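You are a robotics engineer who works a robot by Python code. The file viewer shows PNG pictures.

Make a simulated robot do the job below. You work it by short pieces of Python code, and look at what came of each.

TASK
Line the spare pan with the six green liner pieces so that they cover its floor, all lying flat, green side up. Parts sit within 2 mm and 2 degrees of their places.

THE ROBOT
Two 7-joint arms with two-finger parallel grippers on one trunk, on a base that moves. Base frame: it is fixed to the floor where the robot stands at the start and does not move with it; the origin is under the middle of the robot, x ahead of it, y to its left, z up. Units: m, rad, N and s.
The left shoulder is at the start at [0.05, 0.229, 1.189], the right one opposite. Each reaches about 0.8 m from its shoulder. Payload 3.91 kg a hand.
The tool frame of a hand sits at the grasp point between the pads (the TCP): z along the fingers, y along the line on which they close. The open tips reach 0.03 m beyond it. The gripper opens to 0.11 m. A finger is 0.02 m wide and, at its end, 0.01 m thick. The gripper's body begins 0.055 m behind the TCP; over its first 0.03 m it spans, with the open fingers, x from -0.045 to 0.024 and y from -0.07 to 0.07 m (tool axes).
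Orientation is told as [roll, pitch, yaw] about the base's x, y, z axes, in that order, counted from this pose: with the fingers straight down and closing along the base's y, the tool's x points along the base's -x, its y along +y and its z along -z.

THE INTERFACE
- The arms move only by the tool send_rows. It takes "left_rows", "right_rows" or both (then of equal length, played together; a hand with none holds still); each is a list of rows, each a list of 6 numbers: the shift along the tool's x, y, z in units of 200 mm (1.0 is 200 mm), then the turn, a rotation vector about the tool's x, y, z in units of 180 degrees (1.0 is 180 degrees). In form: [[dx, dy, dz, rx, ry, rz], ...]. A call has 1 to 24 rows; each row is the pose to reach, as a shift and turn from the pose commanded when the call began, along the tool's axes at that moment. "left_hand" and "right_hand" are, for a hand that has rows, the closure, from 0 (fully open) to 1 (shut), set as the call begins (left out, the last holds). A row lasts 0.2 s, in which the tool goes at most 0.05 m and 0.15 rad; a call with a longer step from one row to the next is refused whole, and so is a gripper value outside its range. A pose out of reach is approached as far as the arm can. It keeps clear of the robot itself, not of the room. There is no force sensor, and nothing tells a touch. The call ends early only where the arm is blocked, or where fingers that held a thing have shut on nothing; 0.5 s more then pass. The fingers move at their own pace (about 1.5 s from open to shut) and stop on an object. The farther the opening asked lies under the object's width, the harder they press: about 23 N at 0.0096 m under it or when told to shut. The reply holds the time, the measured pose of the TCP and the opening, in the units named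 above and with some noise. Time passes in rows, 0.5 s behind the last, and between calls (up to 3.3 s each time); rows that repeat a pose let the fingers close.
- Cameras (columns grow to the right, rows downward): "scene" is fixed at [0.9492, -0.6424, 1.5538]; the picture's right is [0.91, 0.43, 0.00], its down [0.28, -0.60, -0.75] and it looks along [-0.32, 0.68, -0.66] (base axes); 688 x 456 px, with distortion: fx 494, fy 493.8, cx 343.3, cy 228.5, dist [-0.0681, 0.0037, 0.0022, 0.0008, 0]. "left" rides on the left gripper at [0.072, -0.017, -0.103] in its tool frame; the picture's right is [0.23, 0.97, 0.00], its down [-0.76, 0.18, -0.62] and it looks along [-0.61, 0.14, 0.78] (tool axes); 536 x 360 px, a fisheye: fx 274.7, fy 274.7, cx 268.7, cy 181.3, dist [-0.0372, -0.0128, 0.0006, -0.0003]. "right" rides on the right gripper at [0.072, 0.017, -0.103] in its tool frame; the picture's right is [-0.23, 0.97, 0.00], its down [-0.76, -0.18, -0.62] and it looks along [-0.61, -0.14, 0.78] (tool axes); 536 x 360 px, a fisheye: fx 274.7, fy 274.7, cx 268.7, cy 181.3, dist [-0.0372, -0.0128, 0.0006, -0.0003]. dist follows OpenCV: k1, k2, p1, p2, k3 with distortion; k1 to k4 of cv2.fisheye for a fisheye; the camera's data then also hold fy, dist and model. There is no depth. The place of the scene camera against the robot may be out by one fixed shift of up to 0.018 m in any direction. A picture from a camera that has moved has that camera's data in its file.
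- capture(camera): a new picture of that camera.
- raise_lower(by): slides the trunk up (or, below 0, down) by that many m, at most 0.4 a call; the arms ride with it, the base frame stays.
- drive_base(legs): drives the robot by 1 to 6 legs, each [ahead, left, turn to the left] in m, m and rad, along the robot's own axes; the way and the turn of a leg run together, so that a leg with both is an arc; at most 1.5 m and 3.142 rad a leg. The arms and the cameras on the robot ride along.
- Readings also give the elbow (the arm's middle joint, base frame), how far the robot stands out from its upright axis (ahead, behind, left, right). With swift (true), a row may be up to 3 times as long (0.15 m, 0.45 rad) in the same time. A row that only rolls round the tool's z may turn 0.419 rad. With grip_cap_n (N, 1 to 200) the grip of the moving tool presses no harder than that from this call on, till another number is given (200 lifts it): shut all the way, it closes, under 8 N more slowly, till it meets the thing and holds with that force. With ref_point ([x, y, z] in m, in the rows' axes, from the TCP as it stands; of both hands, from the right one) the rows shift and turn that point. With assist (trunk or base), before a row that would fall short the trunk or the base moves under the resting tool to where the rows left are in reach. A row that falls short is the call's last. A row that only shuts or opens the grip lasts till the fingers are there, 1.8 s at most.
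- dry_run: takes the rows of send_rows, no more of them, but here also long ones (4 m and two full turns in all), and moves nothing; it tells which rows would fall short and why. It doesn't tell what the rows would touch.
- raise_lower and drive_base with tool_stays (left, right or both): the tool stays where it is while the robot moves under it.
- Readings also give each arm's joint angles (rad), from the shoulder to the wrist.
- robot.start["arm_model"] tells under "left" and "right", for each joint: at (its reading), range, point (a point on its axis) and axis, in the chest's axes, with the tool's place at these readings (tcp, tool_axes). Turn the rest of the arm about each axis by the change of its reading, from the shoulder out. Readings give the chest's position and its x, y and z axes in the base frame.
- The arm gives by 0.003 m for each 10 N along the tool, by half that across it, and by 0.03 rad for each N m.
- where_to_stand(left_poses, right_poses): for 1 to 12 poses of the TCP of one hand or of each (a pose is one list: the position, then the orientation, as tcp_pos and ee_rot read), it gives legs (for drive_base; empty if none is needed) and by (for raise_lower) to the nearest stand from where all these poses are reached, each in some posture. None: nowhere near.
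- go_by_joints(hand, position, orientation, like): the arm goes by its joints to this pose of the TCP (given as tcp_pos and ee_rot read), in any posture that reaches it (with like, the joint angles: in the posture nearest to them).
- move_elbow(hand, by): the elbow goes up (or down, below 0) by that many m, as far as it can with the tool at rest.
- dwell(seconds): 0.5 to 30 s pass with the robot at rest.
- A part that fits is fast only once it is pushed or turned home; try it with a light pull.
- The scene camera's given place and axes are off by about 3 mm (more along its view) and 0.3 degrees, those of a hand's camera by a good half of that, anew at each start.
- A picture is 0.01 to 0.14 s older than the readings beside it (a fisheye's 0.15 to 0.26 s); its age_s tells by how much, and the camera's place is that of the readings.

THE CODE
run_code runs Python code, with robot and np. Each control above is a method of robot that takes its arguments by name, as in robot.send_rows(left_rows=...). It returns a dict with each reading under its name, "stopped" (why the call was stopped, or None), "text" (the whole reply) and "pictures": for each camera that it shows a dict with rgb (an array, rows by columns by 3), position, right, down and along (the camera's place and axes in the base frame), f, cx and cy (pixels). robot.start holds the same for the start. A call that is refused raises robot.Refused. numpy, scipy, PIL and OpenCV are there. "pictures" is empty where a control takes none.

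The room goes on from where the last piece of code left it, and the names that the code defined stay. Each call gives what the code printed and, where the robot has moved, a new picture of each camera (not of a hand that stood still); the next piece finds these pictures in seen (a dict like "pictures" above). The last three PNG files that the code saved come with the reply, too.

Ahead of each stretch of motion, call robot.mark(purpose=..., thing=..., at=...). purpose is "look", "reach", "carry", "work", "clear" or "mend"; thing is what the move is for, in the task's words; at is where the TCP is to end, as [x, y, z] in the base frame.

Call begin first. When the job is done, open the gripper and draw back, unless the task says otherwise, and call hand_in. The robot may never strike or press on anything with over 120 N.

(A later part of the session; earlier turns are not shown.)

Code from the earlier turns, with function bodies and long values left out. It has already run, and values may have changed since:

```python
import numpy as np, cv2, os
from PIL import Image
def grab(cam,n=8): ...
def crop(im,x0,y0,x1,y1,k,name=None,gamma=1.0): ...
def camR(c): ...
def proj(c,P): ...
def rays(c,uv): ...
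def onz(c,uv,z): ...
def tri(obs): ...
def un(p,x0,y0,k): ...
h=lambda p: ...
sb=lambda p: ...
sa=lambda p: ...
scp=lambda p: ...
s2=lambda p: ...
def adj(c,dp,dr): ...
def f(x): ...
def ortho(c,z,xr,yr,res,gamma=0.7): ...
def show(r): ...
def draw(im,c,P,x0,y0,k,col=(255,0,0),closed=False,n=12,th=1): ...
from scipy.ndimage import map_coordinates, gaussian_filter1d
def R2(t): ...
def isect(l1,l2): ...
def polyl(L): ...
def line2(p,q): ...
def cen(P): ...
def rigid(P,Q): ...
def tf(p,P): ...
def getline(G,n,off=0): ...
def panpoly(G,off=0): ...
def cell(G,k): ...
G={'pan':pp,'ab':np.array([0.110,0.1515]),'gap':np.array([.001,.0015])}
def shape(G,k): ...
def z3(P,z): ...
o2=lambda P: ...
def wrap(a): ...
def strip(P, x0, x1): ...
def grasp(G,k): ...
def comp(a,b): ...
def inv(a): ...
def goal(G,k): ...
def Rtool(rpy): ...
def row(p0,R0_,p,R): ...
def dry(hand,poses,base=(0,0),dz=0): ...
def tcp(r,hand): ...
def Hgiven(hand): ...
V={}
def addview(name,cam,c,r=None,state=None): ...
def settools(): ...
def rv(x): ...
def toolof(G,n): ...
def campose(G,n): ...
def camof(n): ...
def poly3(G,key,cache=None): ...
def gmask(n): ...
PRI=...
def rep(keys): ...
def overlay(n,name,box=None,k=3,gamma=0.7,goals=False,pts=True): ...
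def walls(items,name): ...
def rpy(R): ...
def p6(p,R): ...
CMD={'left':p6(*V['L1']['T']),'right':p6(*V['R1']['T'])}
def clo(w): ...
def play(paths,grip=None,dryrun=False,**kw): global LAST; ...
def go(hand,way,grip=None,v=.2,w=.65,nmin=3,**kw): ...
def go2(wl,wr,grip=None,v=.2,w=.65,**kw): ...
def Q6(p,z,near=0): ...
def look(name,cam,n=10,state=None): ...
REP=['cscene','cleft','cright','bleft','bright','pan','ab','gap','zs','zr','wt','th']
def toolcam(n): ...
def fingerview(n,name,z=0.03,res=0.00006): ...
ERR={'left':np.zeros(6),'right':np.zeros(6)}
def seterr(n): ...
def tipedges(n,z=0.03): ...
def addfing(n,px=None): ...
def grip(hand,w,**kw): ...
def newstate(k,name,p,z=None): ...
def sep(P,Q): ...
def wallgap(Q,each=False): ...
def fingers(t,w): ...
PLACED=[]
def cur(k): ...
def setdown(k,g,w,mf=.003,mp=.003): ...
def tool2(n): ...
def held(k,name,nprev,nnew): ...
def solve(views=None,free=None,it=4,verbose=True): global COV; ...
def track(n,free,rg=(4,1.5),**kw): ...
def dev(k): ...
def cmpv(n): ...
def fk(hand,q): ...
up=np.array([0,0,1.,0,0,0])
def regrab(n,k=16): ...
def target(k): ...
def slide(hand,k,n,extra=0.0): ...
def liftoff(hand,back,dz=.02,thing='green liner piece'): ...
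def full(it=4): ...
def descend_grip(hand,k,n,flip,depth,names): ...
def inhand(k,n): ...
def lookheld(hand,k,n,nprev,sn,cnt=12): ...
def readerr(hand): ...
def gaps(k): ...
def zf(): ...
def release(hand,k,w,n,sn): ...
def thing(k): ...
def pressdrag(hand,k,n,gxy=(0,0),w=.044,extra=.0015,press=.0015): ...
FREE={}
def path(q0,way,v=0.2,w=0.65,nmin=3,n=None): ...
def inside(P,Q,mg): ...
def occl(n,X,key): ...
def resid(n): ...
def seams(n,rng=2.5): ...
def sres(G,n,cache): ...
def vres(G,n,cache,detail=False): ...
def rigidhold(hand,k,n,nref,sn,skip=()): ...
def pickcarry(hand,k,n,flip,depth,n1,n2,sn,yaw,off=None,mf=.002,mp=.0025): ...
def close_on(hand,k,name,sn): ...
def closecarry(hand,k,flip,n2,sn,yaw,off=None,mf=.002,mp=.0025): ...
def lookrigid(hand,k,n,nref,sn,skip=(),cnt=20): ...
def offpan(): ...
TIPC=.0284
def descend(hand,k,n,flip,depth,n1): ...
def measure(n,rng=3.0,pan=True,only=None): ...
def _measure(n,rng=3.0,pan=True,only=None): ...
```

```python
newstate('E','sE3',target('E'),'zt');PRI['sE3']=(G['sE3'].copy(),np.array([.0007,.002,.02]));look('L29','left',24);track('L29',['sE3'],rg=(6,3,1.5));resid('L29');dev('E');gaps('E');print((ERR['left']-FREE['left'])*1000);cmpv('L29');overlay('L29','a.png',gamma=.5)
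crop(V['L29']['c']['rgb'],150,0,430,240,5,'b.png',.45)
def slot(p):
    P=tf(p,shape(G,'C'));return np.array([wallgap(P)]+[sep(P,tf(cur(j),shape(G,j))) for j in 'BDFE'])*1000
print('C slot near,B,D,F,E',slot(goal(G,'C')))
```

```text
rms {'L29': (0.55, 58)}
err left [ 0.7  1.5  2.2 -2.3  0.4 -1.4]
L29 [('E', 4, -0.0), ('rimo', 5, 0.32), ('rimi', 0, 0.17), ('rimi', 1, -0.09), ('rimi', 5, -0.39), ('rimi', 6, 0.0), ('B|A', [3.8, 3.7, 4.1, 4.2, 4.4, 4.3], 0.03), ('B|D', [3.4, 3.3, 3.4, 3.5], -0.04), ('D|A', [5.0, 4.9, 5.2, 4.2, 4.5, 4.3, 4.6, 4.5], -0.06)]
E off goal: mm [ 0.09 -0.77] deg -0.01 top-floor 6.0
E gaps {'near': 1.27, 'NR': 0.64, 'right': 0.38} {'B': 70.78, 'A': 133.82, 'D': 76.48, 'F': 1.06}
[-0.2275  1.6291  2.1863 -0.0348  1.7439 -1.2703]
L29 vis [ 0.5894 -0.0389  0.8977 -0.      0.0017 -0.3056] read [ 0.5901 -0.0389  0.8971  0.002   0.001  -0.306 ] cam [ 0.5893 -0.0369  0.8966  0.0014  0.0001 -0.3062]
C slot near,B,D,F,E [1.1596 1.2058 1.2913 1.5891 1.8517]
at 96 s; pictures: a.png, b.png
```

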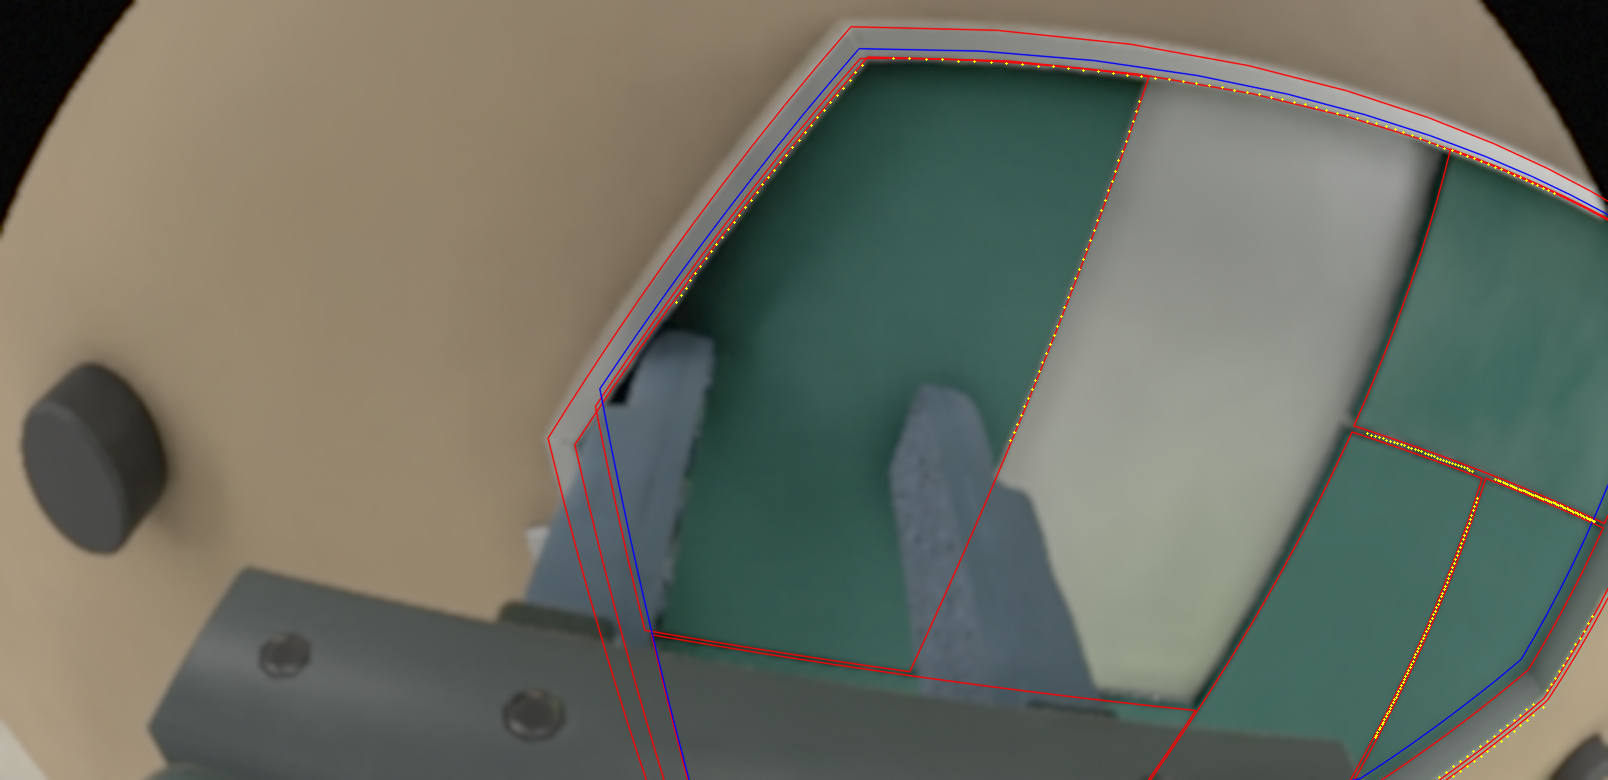

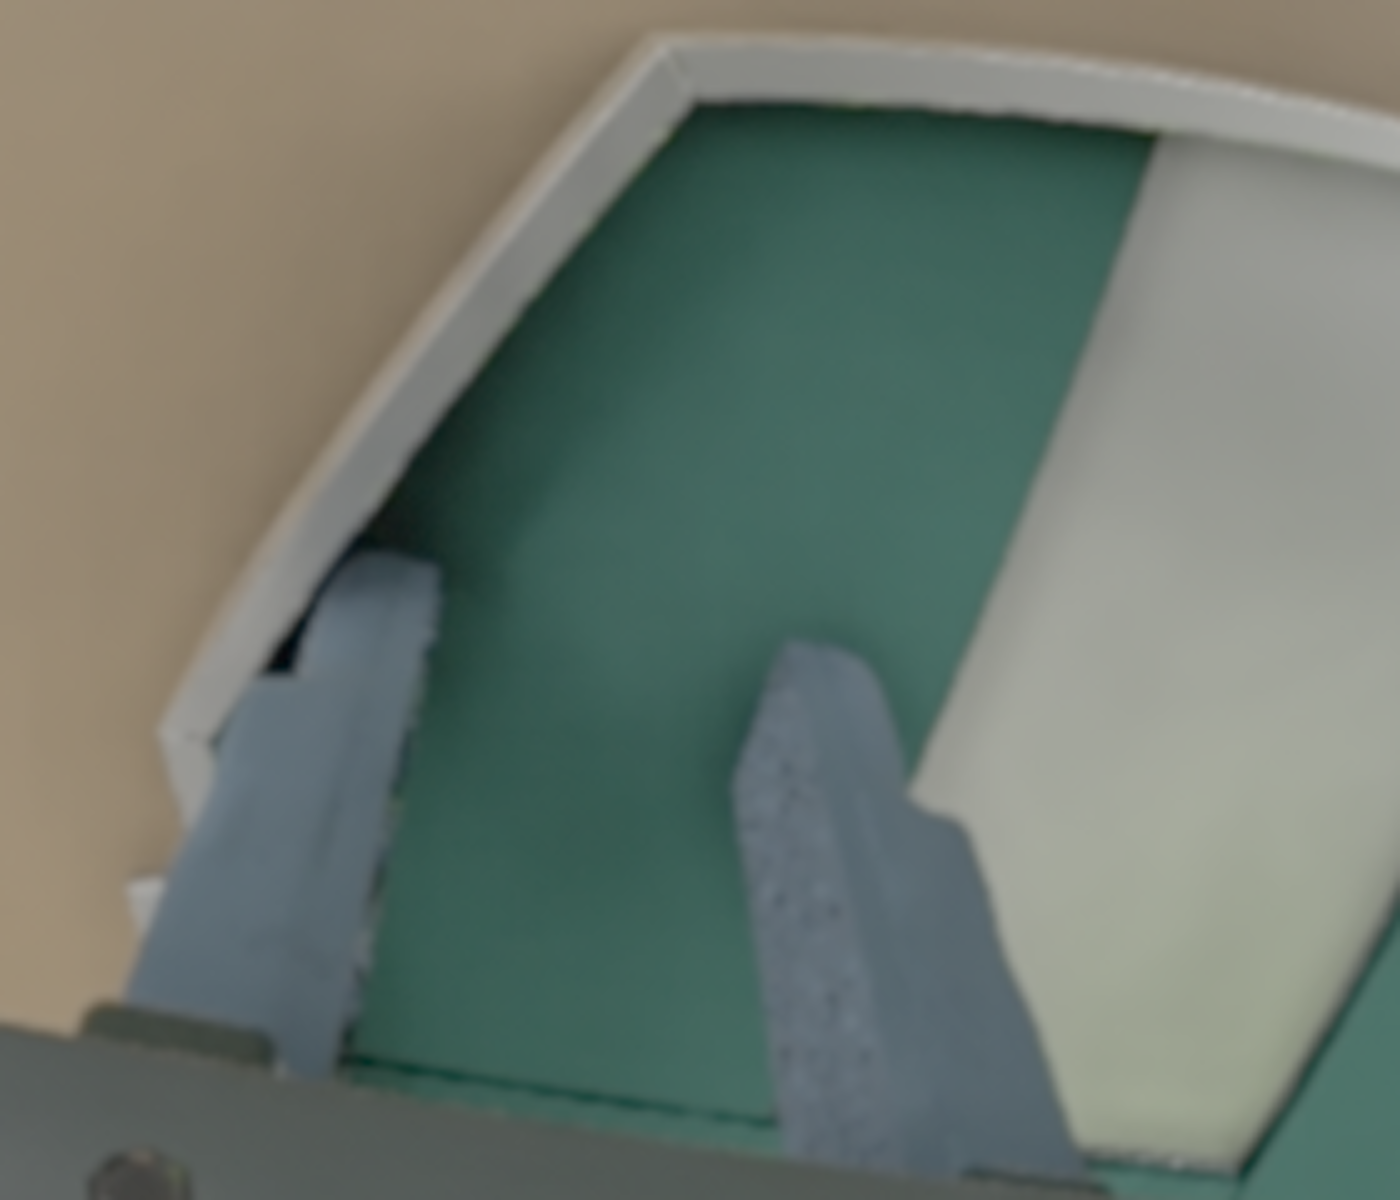

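```python
PLACED.append('E');liftoff('left',[0,.0014],thing=thing('E'))
newstate('E','sE4',cur('E'),'zt');PRI['sE4']=(G['sE4'].copy(),np.array([.001,.001,.01]));look('L30','left',16);track('L30',['sE4'],rg=(6,3,1.5));resid('L30');dev('E');gaps('E');overlay('L30','b.png',gamma=.5)
gC,wC=grasp(G,'C');pk=comp(cur('C'),gC);print(pk,wC)
wl=[CMD['left']+up*.08,[0.66,0.37,1.06,0,0,-.3]];wr=[Q6(pk,.97,-2.7),Q6(pk,.929,-2.7)]
go2(wl,wr,w=.72,dryrun=True)
robot.mark(purpose='reach',thing=thing('C'),at=[pk[0],pk[1],0.905])
go2(wl,wr,w=.72,grip={'left':.11})
```

```text
{"left joints allow a turn about the tool's z of": [4.538, -1.571]}
left t 97.1 n 4 at [ 0.5894 -0.0382  0.9167  0.001  -0.001  -0.306 ] err [ 0.7  0.8  1.2 -1.3 -2.3 -1.8] w 0.0359 elbow [0.6576, 0.2555, 1.1214] q [1.358, 0.005, -1.672, 1.854, 1.337, -1.534, 1.559] chest z 1.1897
rms {'L30': (0.61, 65)}
err left [-0.5  0.2 -1.5 -4.  -0.9 -2.5]
L30 [('E', 4, -0.0), ('rimo', 5, 0.13), ('rimo', 6, 0.69), ('rimi', 0, 0.18), ('rimi', 1, -0.08), ('rimi', 5, -0.4), ('rimi', 6, 0.0), ('B|A', [3.9, 4.1, 4.2, 3.8, 4.2, 4.1, 4.2], 0.05), ('B|D', [3.3, 3.7, 3.6, 3.5], -0.04), ('D|A', [4.8, 4.6, 4.5, 4.4, 4.2, 4.5, 4.4, 3.9], -0.05), ('F|E', [3.5, 3.0, 3.2, 2.7], -0.02)]
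E off goal: mm [ 0.85 -1.28] deg 0.03 top-floor 6.0
E gaps {'near': 2.03, 'NR': 0.75, 'right': -0.09} {'B': 71.17, 'A': 134.09, 'D': 76.75, 'F': 0.16}
[ 0.925  -0.0433 -2.6977] 0.0746788731004446
15 every row is in reach
{"left joints allow a turn about the tool's z of": [3.491, -2.443], "right joints allow a turn about the tool's z of": [2.793, -2.967]}
left t 100.6 n 15 at [ 0.6611  0.37    1.0622  0.     -0.001  -0.299 ] err [ 1.1  0.   2.2  0.  -1.   1. ] w 0.1101 elbow [0.4445, 0.5707, 1.1914] q [1.517, 1.339, -1.288, 2.142, 1.686, -1.772, 0.517] chest z 1.1895
right t 100.6 n 15 at [ 0.9243 -0.0429  0.9302 -0.006  -0.001  -2.696 ] err [-0.7  0.4  1.2 -6.  -1.   1.7] w 0.0889 elbow [0.6585, -0.1831, 1.1519] q [1.443, 0.063, -1.552, 0.62, -1.648, 1.471, 0.112] chest z 1.1895
at 101 s; pictures: scene, right, left, b.png
```

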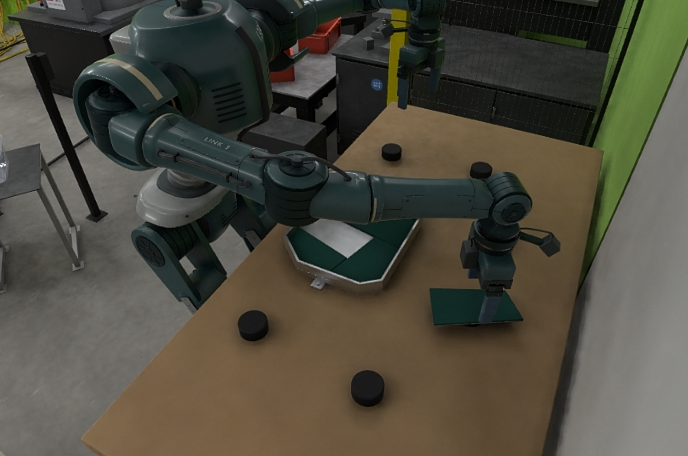

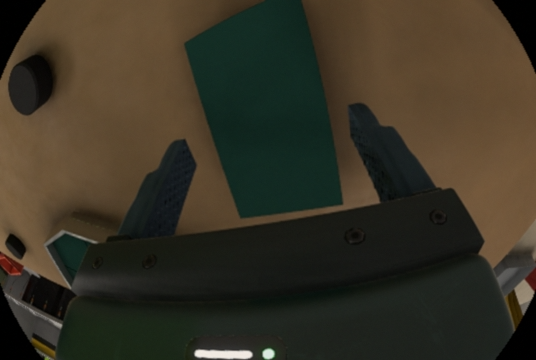

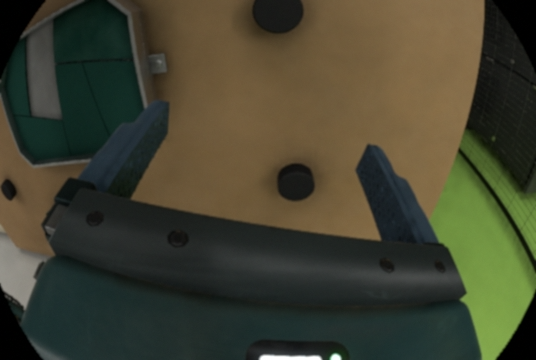

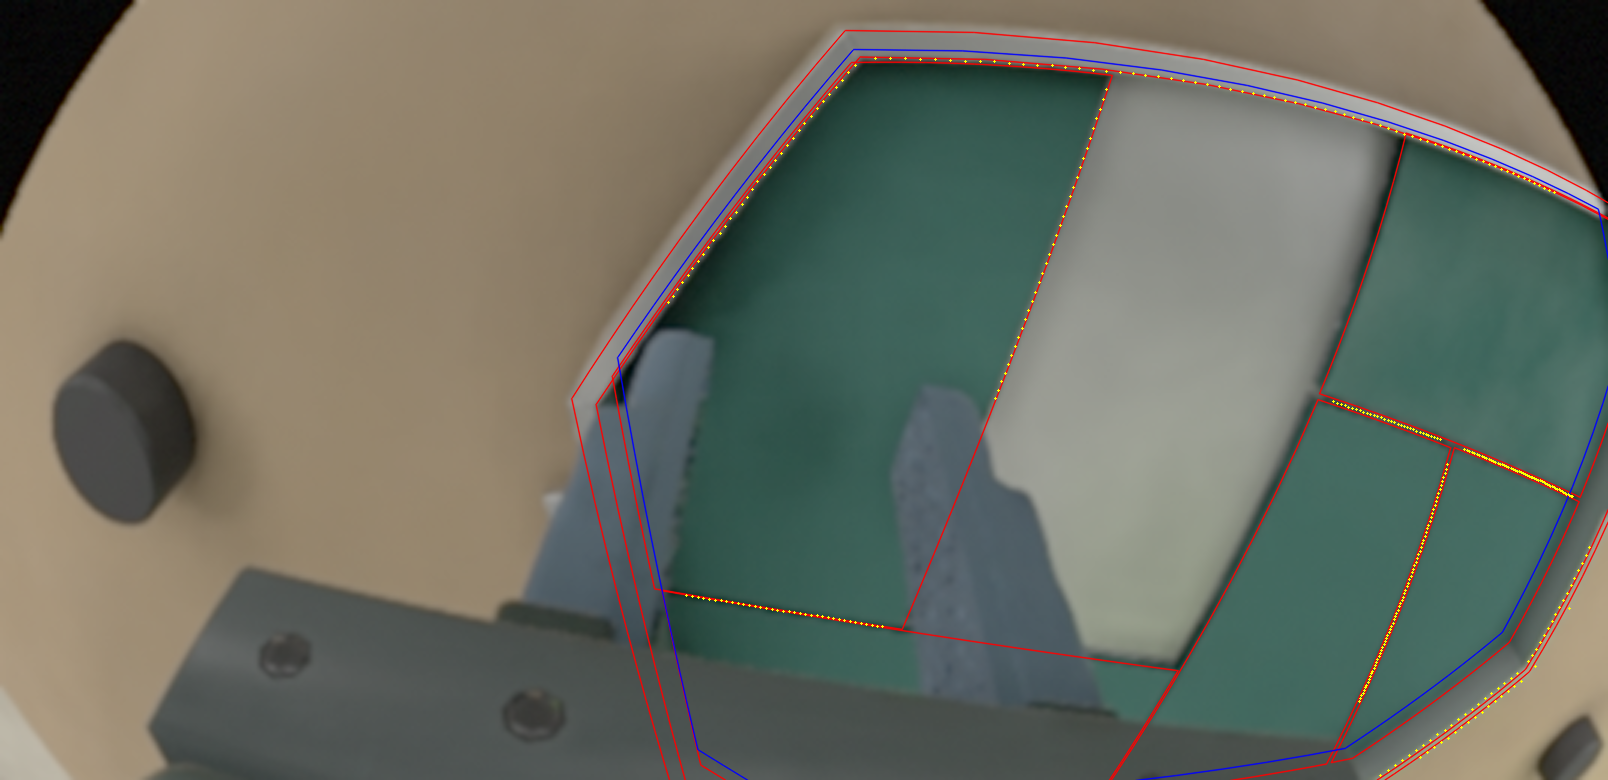

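```python
readerr('right');look('R20','right',20,state=offpan());V['R20']['skip']=['rimo','rimi'];addfing('R20');track('R20',[],rg=(6,3,1.5));full();measure('R20',1.5)
readerr('left');look('L31','left',24);track('L31',[],rg=(4,2,1.5));resid('L31')
full();cmpv('R20');resid('R20');rep(REP+['zt']);[dev(k) for k in PLACED];seterr('R20');print(slot(goal(G,'C')));overlay('R20','a.png');overlay('L31','b.png',(0,0,300,200),5,gamma=.55)
crop(grab('scene',8)['rgb'],270,160,440,305,7,'c.png',.55)
```

```text
rms {'R20': (0.46, 32)}
err right [ 0.4 -0.1  0.7 -5.2 -1.6 -0.7]
rms {'L31': (1.0, 69)}
err left [ 0.2 -0.7  2.5  0.9  2.5  3. ]
L31 [('B', 3, -0.09), ('D', 3, -0.01), ('rimo', 0, 0.05), ('rimo', 2, 0.56), ('rimo', 3, 0.25), ('rimo', 4, -0.04), ('rimi', 0, -0.35), ('rimi', 2, -0.49), ('rimi', 3, -0.54), ('rimi', 4, -0.07), ('rimi', 6, 0.25), ('rimi', 7, 0.18), ('B|A', [4.1, 4.4, 5.0, 4.6, 4.9, 5.4], -0.06), ('B|D', [5.2, 5.2, 4.7, 4.6], 0.06), ('D|A', [5.1, 5.5, 5.0, 4.9, 5.8, 4.9, 4.9], -0.23), ('F|D', [6.8, 7.9], 0.22), ('F|E', [4.9, 5.0, 4.5, 5.1], 0.01)]
R20 vis [ 0.9253 -0.0433  0.9299 -0.0054 -0.0004 -2.6977] read [ 0.9243 -0.0429  0.9302 -0.006  -0.001  -2.696 ] cam [ 0.9256 -0.0425  0.9301 -0.0053  0.0008 -2.6962]
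R20 [('C', 0, -0.0), ('C', 1, -0.0), ('C', 2, -0.0), ('C', 3, 0.0)]
cscene [ 6.39 -6.52  4.36 -3.4   5.74  1.22] +- [0.87 0.71 0.8  0.48 0.64 0.82]
cleft [-3.2   0.47  1.76  0.31 -0.4  -0.35] +- [0.19 0.09 0.1  0.47 0.6  0.84]
cright [-2.88  0.    0.26  1.7  -1.74 -2.78] +- [0.17 0.12 0.11 0.62 0.66 0.88]
bleft [-256.57   82.6   486.84] +- [45.4  63.1  21.28]
bright [-122.88  183.23  404.4 ] +- [56.4  58.26 23.86]
pan [640.75  71.22 -32.25] +- [0.17 0.18 0.79]
ab [110.45 150.45] +- [0.11 0.15]
gap [1.23 1.21] +- [0.1 0.1]
zs [882.81] +- [0.25]
zr [883.92] +- [0.25]
wt [4.49] +- [0.03]
th [6.31] +- [0.21]
zt [869.65] +- [0.26]
B off goal: mm [-0.4   0.23] deg 0.11 top-floor 6.0
A off goal: mm [0.25 0.73] deg 0.14 top-floor 6.0
D off goal: mm [ 0.32 -0.01] deg -0.21 top-floor 6.0
F off goal: mm [0.67 0.54] deg -0.19 top-floor 6.0
E off goal: mm [ 0.63 -1.18] deg 0.03 top-floor 6.0
err right [ 0.3 -0.   0.9 -5.4 -0.4 -0. ]
[1.2348 1.2972 1.2378 1.6492 2.1278]
at 101 s; pictures: a.png, b.png, c.png
```

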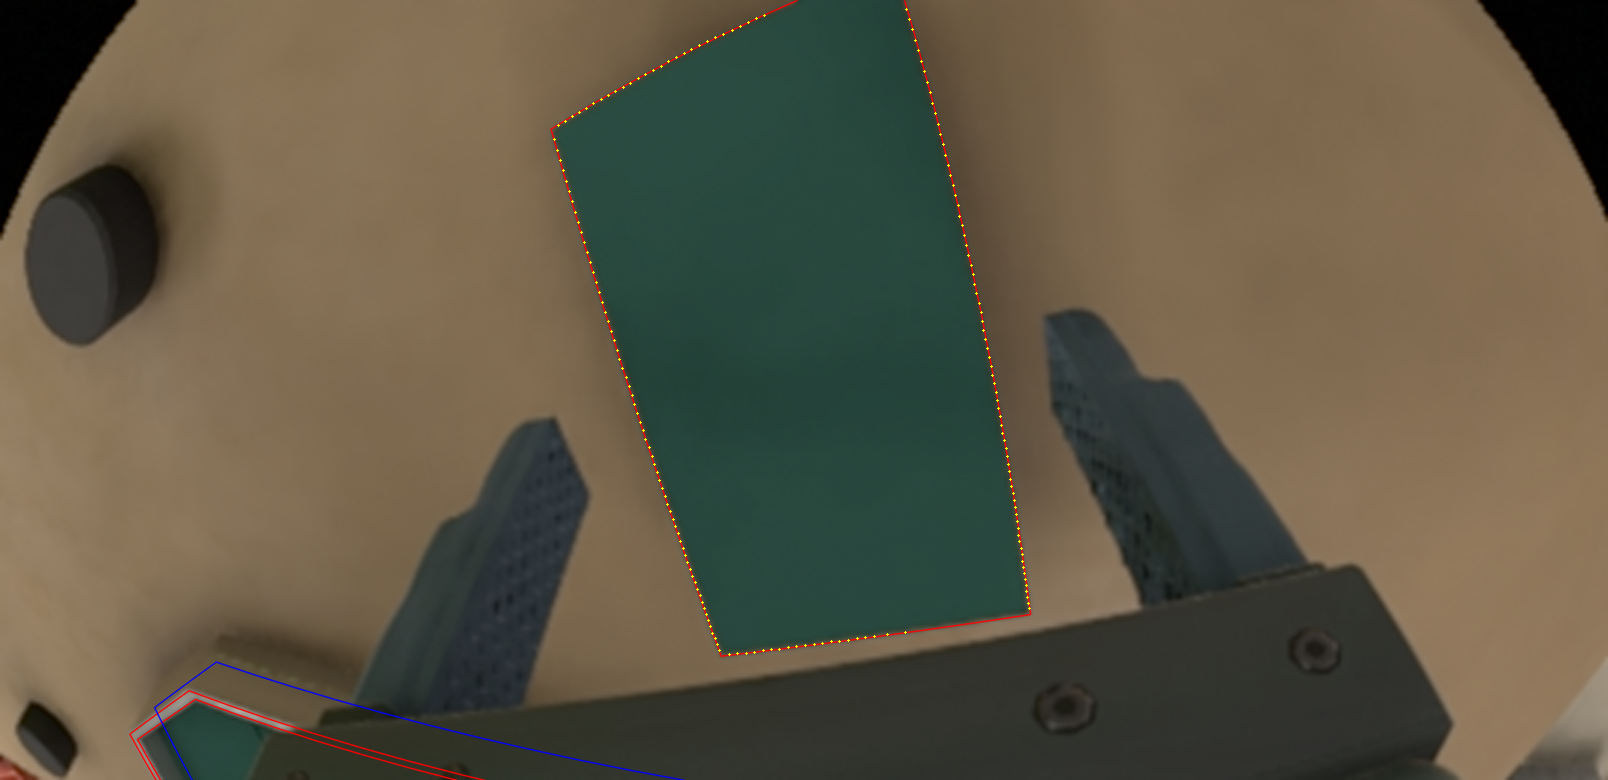

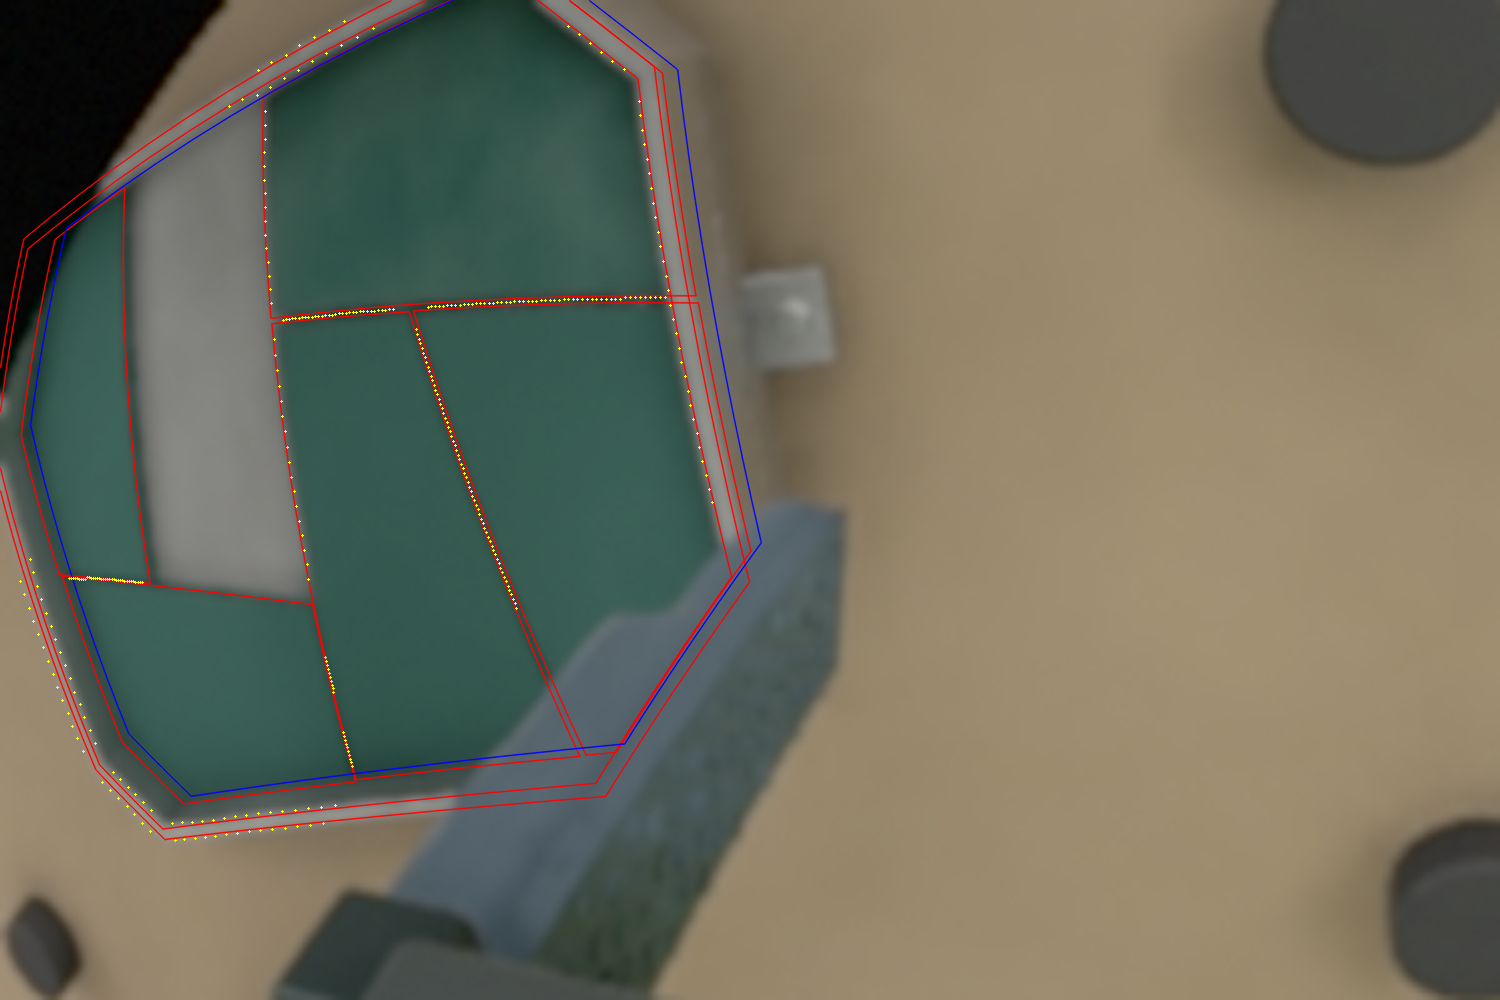

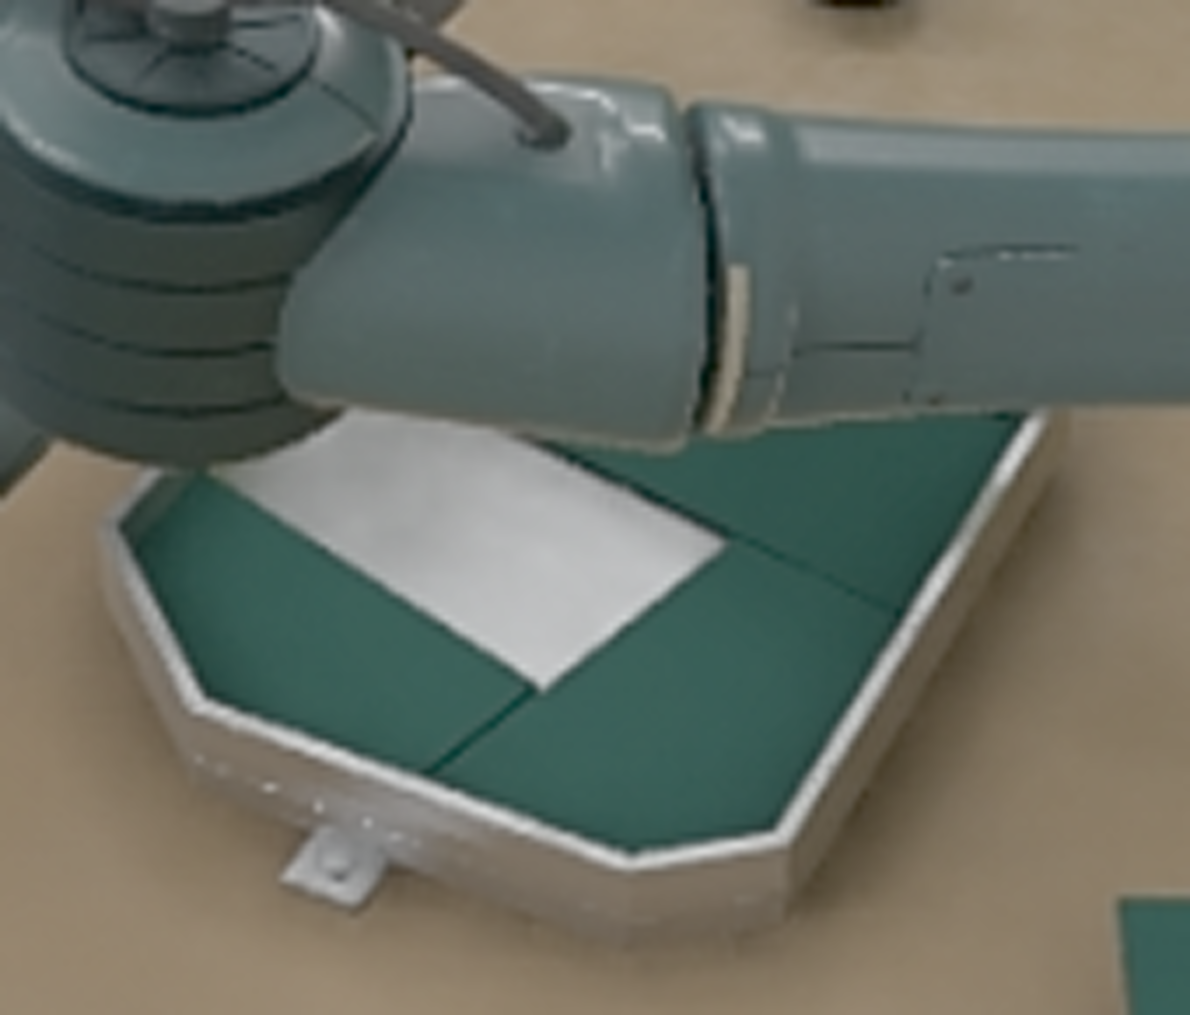

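```python
V['L31']['out']=True
d,e=descend('right','C','R20',False,.0033,'R21')
```

```text
err right [ 0.3 -0.   0.9 -5.4 -0.4 -0. ]
{"right joints allow a turn about the tool's z of": [2.793, -2.967]}
right t 101.9 n 5 at [ 0.9253 -0.0408  0.9054  0.003   0.003  -2.697 ] err [ 0.6  2.3  1.3 -2.4  2.6 -0. ] w 0.0889 elbow [0.6606, -0.1777, 1.1397] q [1.405, 0.035, -1.567, 0.569, -1.663, 1.429, 0.093] chest z 1.1895
rms {'R21': (0.31, 24)}
err right [ 1.   1.3  1.3 -2.1  0.4  1. ]
pad depth 0.002832188291251536 grasp err [-1.2451 -0.8853  1.0295] tilt [0.0033 0.0008]
at 102 s; pictures: scene, right
```

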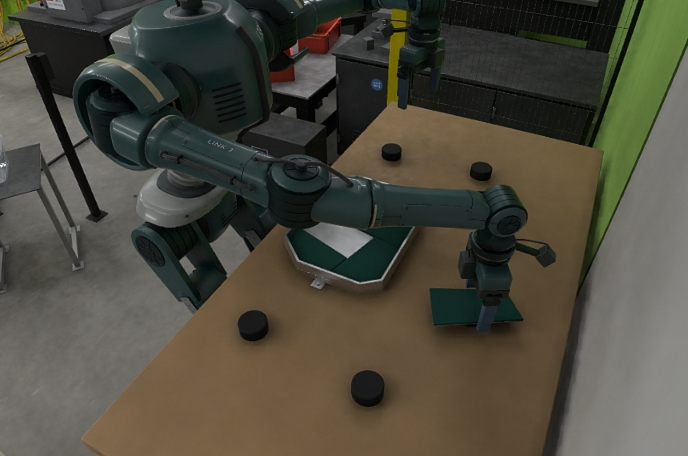

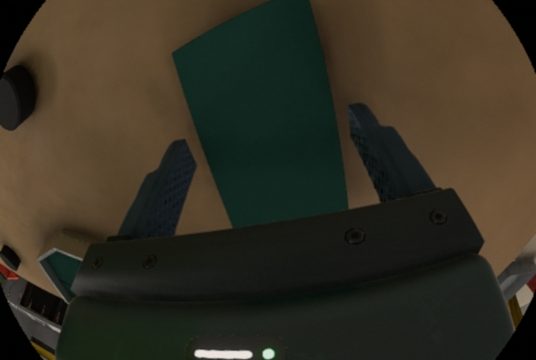

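```python
regrab('R21');track('R21',[]);cmpv('R21');d=G['zs'][0]+G['tip'][0]-toolof(G,'R21')[0][2];print(d)
if .0026<d<.006: closecarry('right','C',False,'R22','hC0',-.25,off=[.003,0,0])
```

```text
change 2.7862015
rms {'R21': (0.3, 24)}
err right [ 1.   1.3  1.3 -2.1  0.4  1. ]
R21 vis [ 0.9257 -0.0418  0.9055  0.0033  0.0008 -2.696 ] read [ 0.9253 -0.0408  0.9054  0.003   0.003  -2.697 ] cam [ 0.925  -0.0421  0.9041  0.0036  0.0006 -2.6962]
0.0028331292758855264
{"right joints allow a turn about the tool's z of": [2.793, -2.967]}
right t 102.9 n 1 at [ 0.9258 -0.0404  0.9053  0.004   0.001  -2.695 ] err [ 1.1  2.7  1.2 -1.4  0.6  2. ] w 0.0743 elbow [0.6585, -0.1773, 1.1387] q [1.405, 0.031, -1.567, 0.56, -1.663, 1.429, 0.089] chest z 1.1895
rms {'R22': (0.21, 24)}
err right [ 1.4  1.8 -0.  -1.7  1.2  1.8]
moved [-0.2294  1.057   0.0414  0.0731  0.2576 -0.4083]
in hand [[-80.0, -40.9, 21.0], [-83.4, 40.8, 21.3], [72.7, 33.2, 21.4], [57.8, -33.8, 21.1]]
[-0.0104  0.0013 -0.2192] [-0.0089  0.0011 -0.221 ]
[0.003 0.    0.   ]
{"right joints allow a turn about the tool's z of": [4.189, -1.92]}
right t 107.3 n 20 at [ 0.5977  0.0427  0.9216  0.001  -0.001  -0.254 ] err [ 0.4  1.1 -0.7  1.  -1.  -2.6] w 0.0743 elbow [0.6531, -0.2484, 1.1468] q [1.447, 0.274, -1.726, 2.082, -1.768, 1.468, -1.063] chest z 1.1894
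at 107 s; pictures: scene, right, a.png
```

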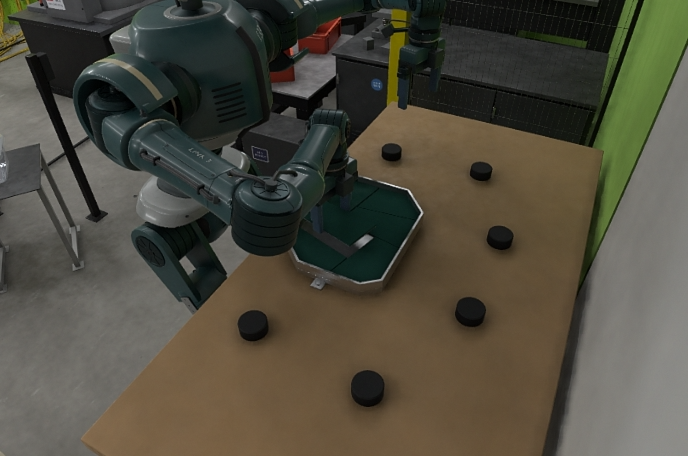

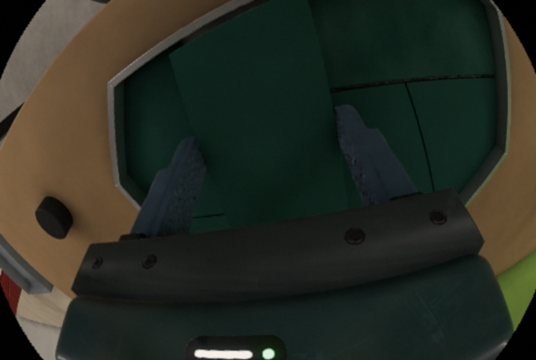

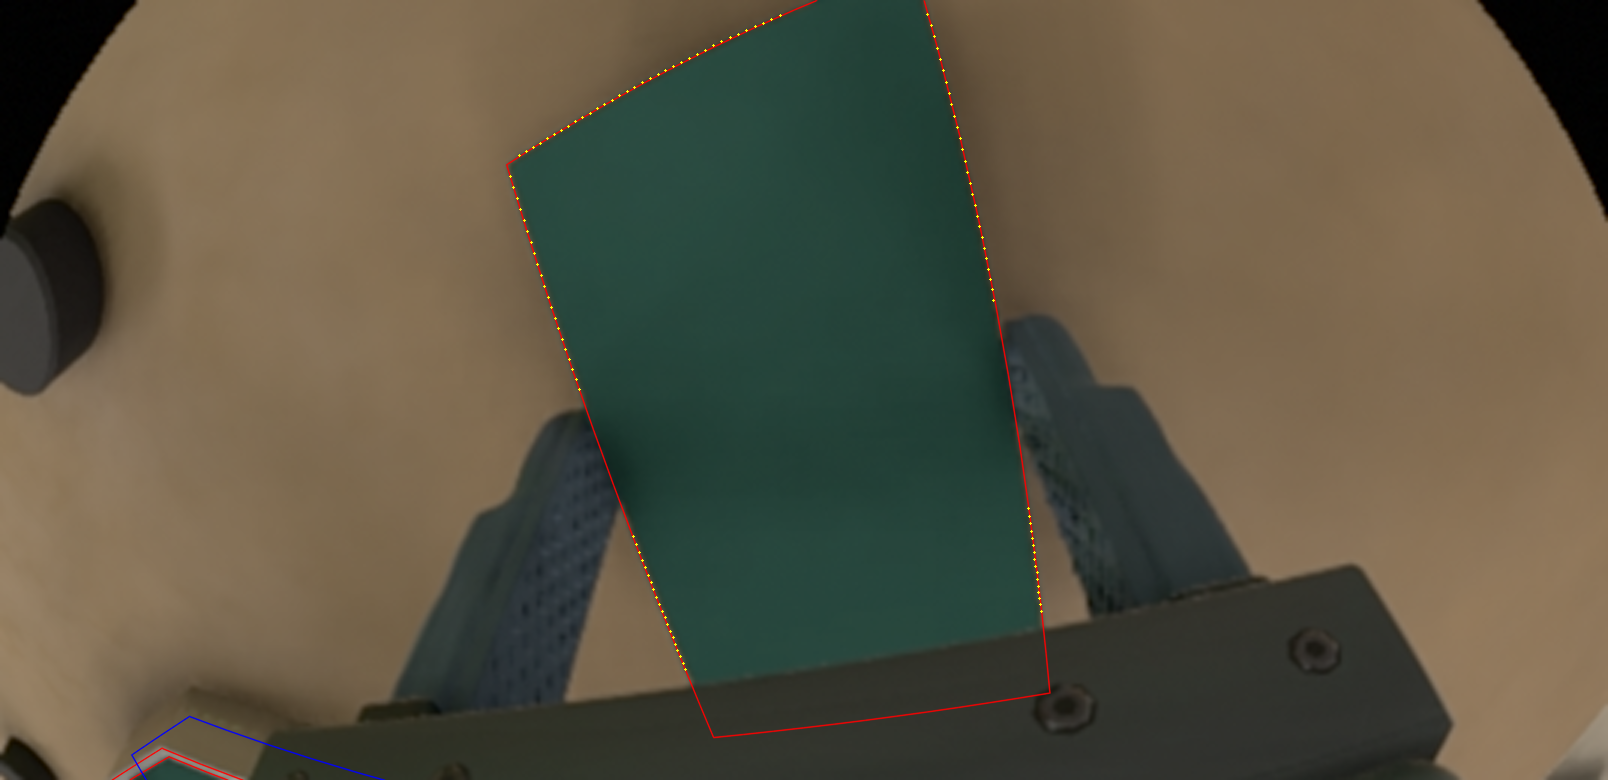

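```python
readerr('right');lookrigid('right','C','R23','R22','hC1',cnt=30);full();rigidhold('right','C','R23','R22','hC1');resid('R23');rep(['pan','ab','gap','zr','zt']);[dev(k) for k in PLACED+['C']];print(slot(goal(G,'C')));overlay('R23','a.png',gamma=.5);crop(V['R23']['c']['rgb'],90,0,520,240,4,'b.png',.45)
```

```text
rms {'R23': (0.71, 79)}
held edge residuals px [(2, -1.45)]
err right [ 0.1  1.7  1.9 -0.6 -0.3  1.7]
R23 [('rimo', 0, 0.22), ('rimo', 1, -0.11), ('rimo', 2, 0.03), ('rimo', 5, -0.2), ('rimo', 6, -0.05), ('rimi', 0, -0.36), ('rimi', 1, -0.02), ('rimi', 2, 0.22), ('rimi', 5, 0.05), ('rimi', 6, 0.35), ('B|A', [2.9, 3.3, 3.2, 3.3, 3.4, 3.5, 3.3], 0.04), ('B|D', [3.0, 3.1, 3.3], 0.12), ('D|A', [2.5, 2.4, 2.1, 2.1, 2.2, 1.9], -0.03), ('F|E', [3.2], -0.03)]
R23 vis [ 0.5974  0.0433  0.9242 -0.0006 -0.0003 -0.2498] read [ 0.5977  0.0427  0.9216  0.001  -0.001  -0.254 ] cam [ 0.5977  0.0426  0.9237 -0.002   0.0006 -0.2526]
C off goal: mm [3.11 1.66] deg 0.1 top-floor 39.440000000000005
C gaps {'near': 4.2} {'B': -0.81, 'A': 56.59, 'D': -1.15, 'F': -0.9, 'E': 4.59}
rms {'R23': (0.69, 79)}
held edge residuals px [(2, -1.45)]
err right [ 0.1  1.9  1.9 -0.9 -0.5  1.1]
R23 [('rimo', 0, 0.2), ('rimo', 1, -0.1), ('rimo', 2, 0.04), ('rimo', 5, -0.19), ('rimo', 6, -0.04), ('rimi', 0, -0.36), ('rimi', 1, -0.01), ('rimi', 2, 0.22), ('rimi', 5, 0.04), ('rimi', 6, 0.35), ('B|A', [3.1, 3.3, 3.2, 3.3, 3.4, 3.5, 3.3], 0.03), ('B|D', [3.0, 3.1, 3.3], 0.11), ('D|A', [2.5, 2.4, 2.1, 2.1, 2.2, 1.9], -0.04), ('F|E', [3.2], 0.0)]
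pan [640.69  71.16 -32.21] +- [0.]
ab [110.43 150.4 ] +- [0.]
gap [1.23 1.18] +- [0.]
zr [883.91] +- [0.]
zt [869.6] +- [0.]
B off goal: mm [-0.42  0.18] deg 0.13 top-floor 6.0
A off goal: mm [0.37 0.85] deg 0.13 top-floor 6.0
D off goal: mm [0.38 0.04] deg -0.2 top-floor 6.0
F off goal: mm [0.65 0.37] deg -0.2 top-floor 6.0
E off goal: mm [ 0.78 -1.22] deg 0.01 top-floor 6.0
C off goal: mm [3.11 1.7 ] deg 0.08 top-floor 39.510000000000005
[1.2255 1.2018 1.2645 1.6499 2.1032]
at 107 s; pictures: a.png, b.png
```

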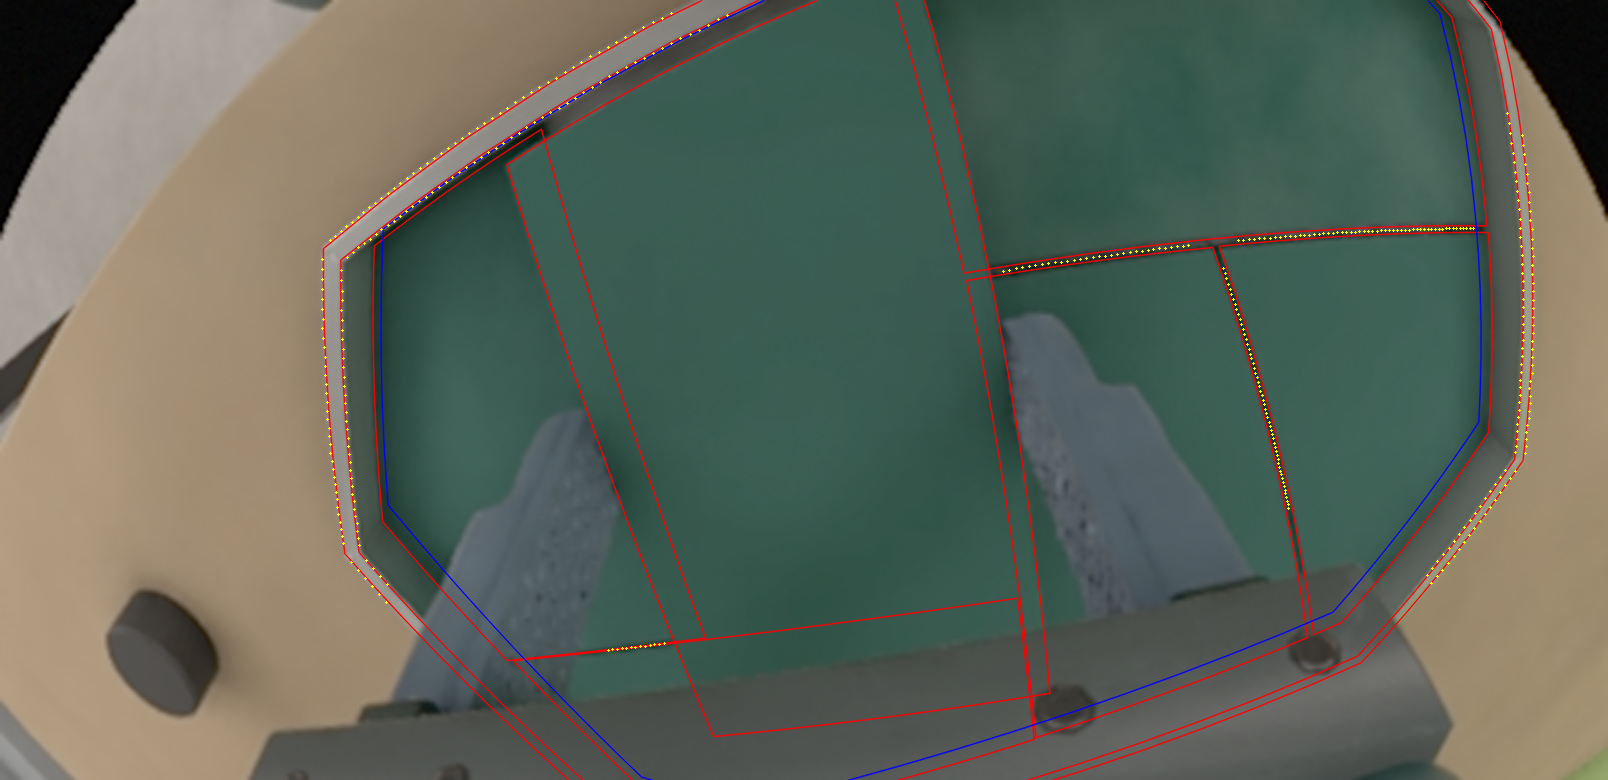

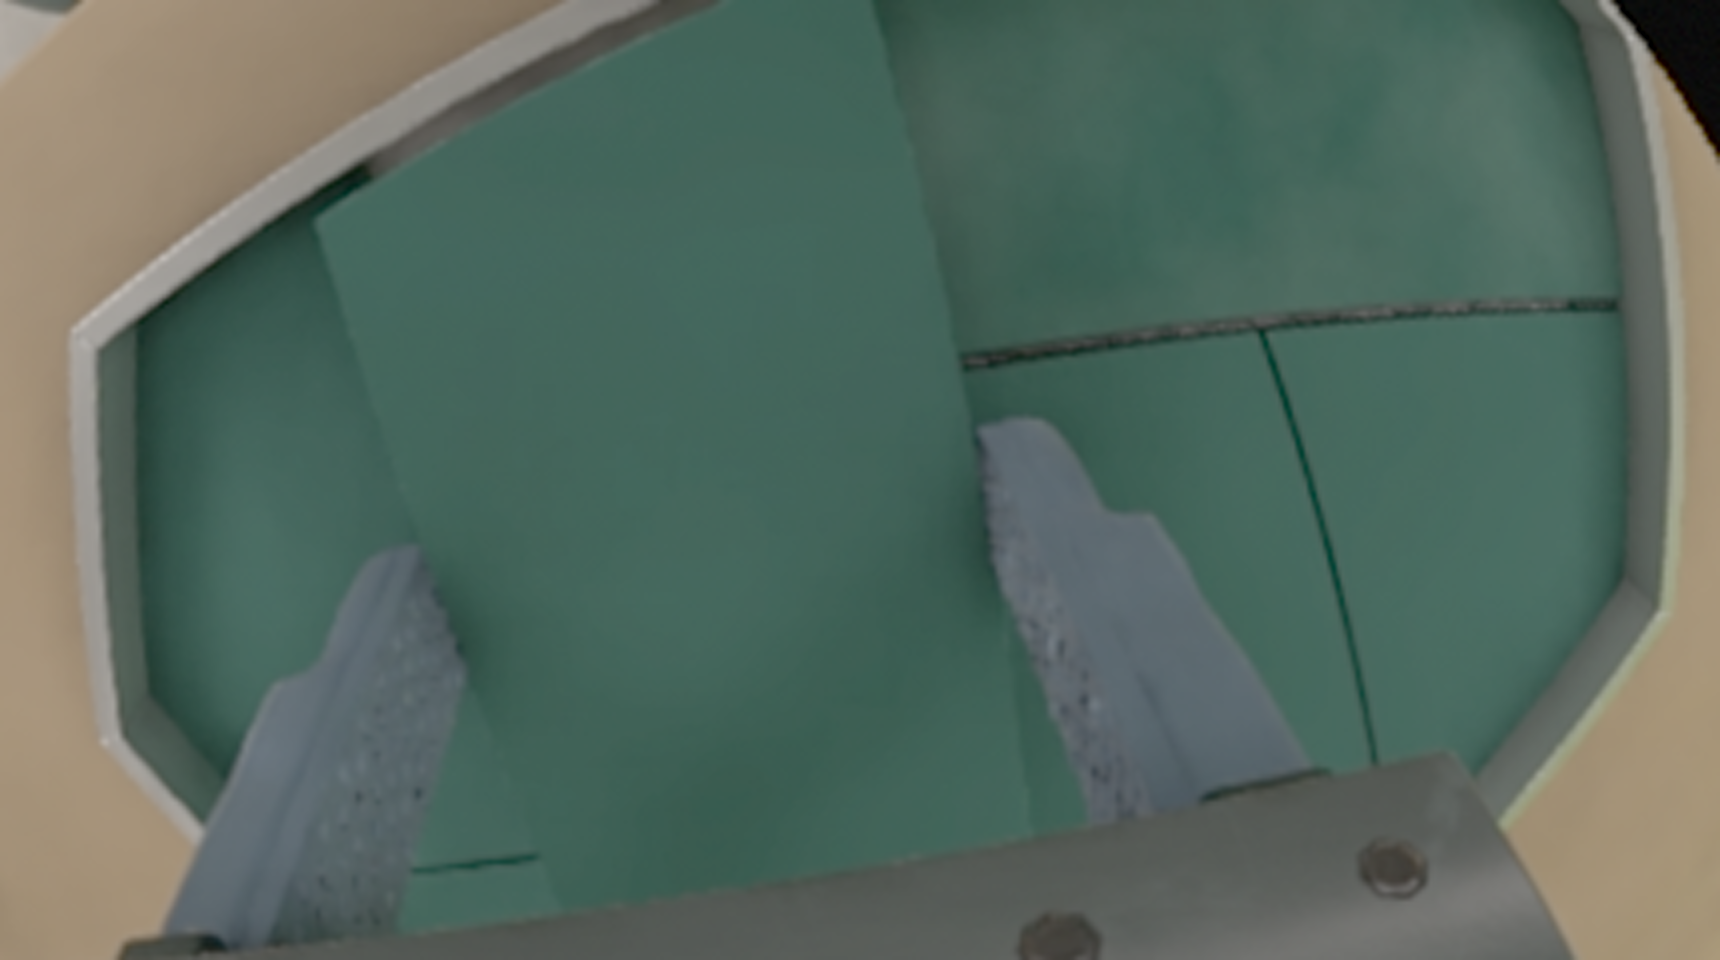

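```python
from scipy.optimize import minimize
def slotcentre():
    o=minimize(lambda x:np.log(np.exp(-4*slot(goal(G,'C')+x*[.001,.001,.01])).sum()),[.2,-.3,.01],method='Nelder-Mead');return goal(G,'C')+o.x*[.001,.001,.01]
pc=slotcentre();print((pc-goal(G,'C'))*1000,slot(pc))
g=comp(inv(cur('C')),tool2('R23'));pl=comp(pc,g)
q=Q6(pl,G['zt'][0]+TIPC+.0022,-.25)-ERR['right']
go('right',[q+up*.020+[.0025,0,0,0,0,0],q+up*.008+[.0022,0,0,0,0,0],q],v=.05)
```

```text
[ 0.137  -0.4966 -0.    ] [1.3785 1.6611 1.7224 1.3735 1.67  ]
{"right joints allow a turn about the tool's z of": [4.363, -1.92]}
right t 108.7 n 6 at [ 0.595   0.0397  0.8982 -0.001  -0.001  -0.254 ] err [ 0.7  0.3 -0.1 -1.9 -1.5 -1.1] w 0.0743 elbow [0.6525, -0.2525, 1.1354] q [1.403, 0.278, -1.775, 2.072, -1.834, 1.435, -1.059] chest z 1.1894
at 109 s; pictures: scene, right
```

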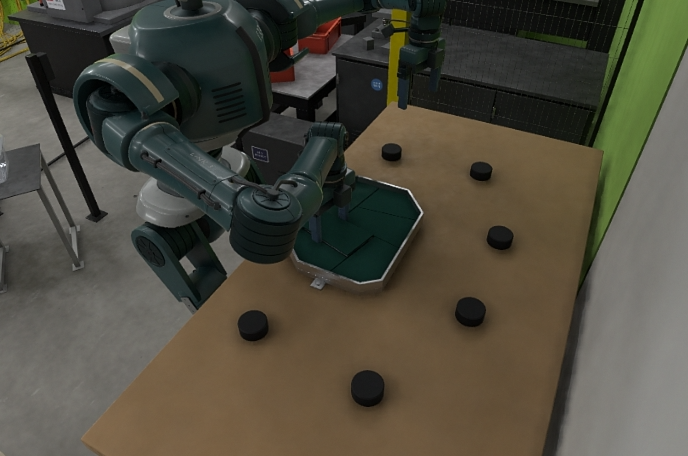

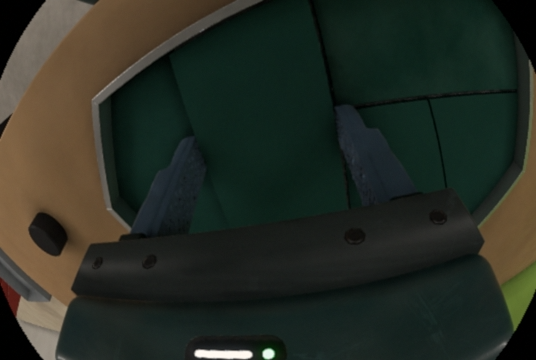

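```python
lookrigid('right','C','R24','R22','hC2',cnt=30);print('slot',slot(cur('C')),'tip over tops',toolof(G,'R24')[0][2]-TIPC-G['zt'][0]);overlay('R24','a.png',(140,0,400,250),5,gamma=.45,pts=False);crop(V['R24']['c']['rgb'],140,0,400,250,5,'b.png',.45)
Image.fromarray(np.vstack([crop(V[n]['c']['rgb'],155,0,325,70,8,None,.5) for n in('R22','R24')])).save('c.png')
```

```text
rms {'R24': (0.61, 77)}
held edge residuals px []
err right [ 0.5  1.   0.6 -2.9 -1.5 -0. ]
R24 [('rimo', 0, 0.22), ('rimo', 1, -0.14), ('rimo', 2, 0.1), ('rimo', 5, -0.12), ('rimo', 6, 0.0), ('rimi', 0, -0.49), ('rimi', 1, -0.03), ('rimi', 2, 0.32), ('rimi', 5, 0.03), ('rimi', 6, 0.24), ('B|A', [3.0, 3.1, 3.1, 3.1, 3.2, 3.1, 3.2], 0.0), ('B|D', [2.9, 2.9, 3.0], 0.08), ('D|A', [2.2, 2.1, 2.0, 1.9, 1.9, 2.0], -0.06)]
R24 vis [ 0.5949  0.0404  0.899  -0.0021 -0.001  -0.2529] read [ 0.595   0.0397  0.8982 -0.001  -0.001  -0.254 ] cam [ 0.5954  0.0396  0.8979 -0.0013 -0.0009 -0.2536]
C off goal: mm [ 0.56 -1.4 ] deg -0.06 top-floor 14.31
C gaps {'near': 1.81} {'B': 2.37, 'A': 60.15, 'D': 2.6, 'F': 0.74, 'E': 0.86}
slot [1.8138 2.3677 2.5972 0.744  0.8601] tip over tops 0.000979716096716099
at 109 s; pictures: a.png, b.png, c.png
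```

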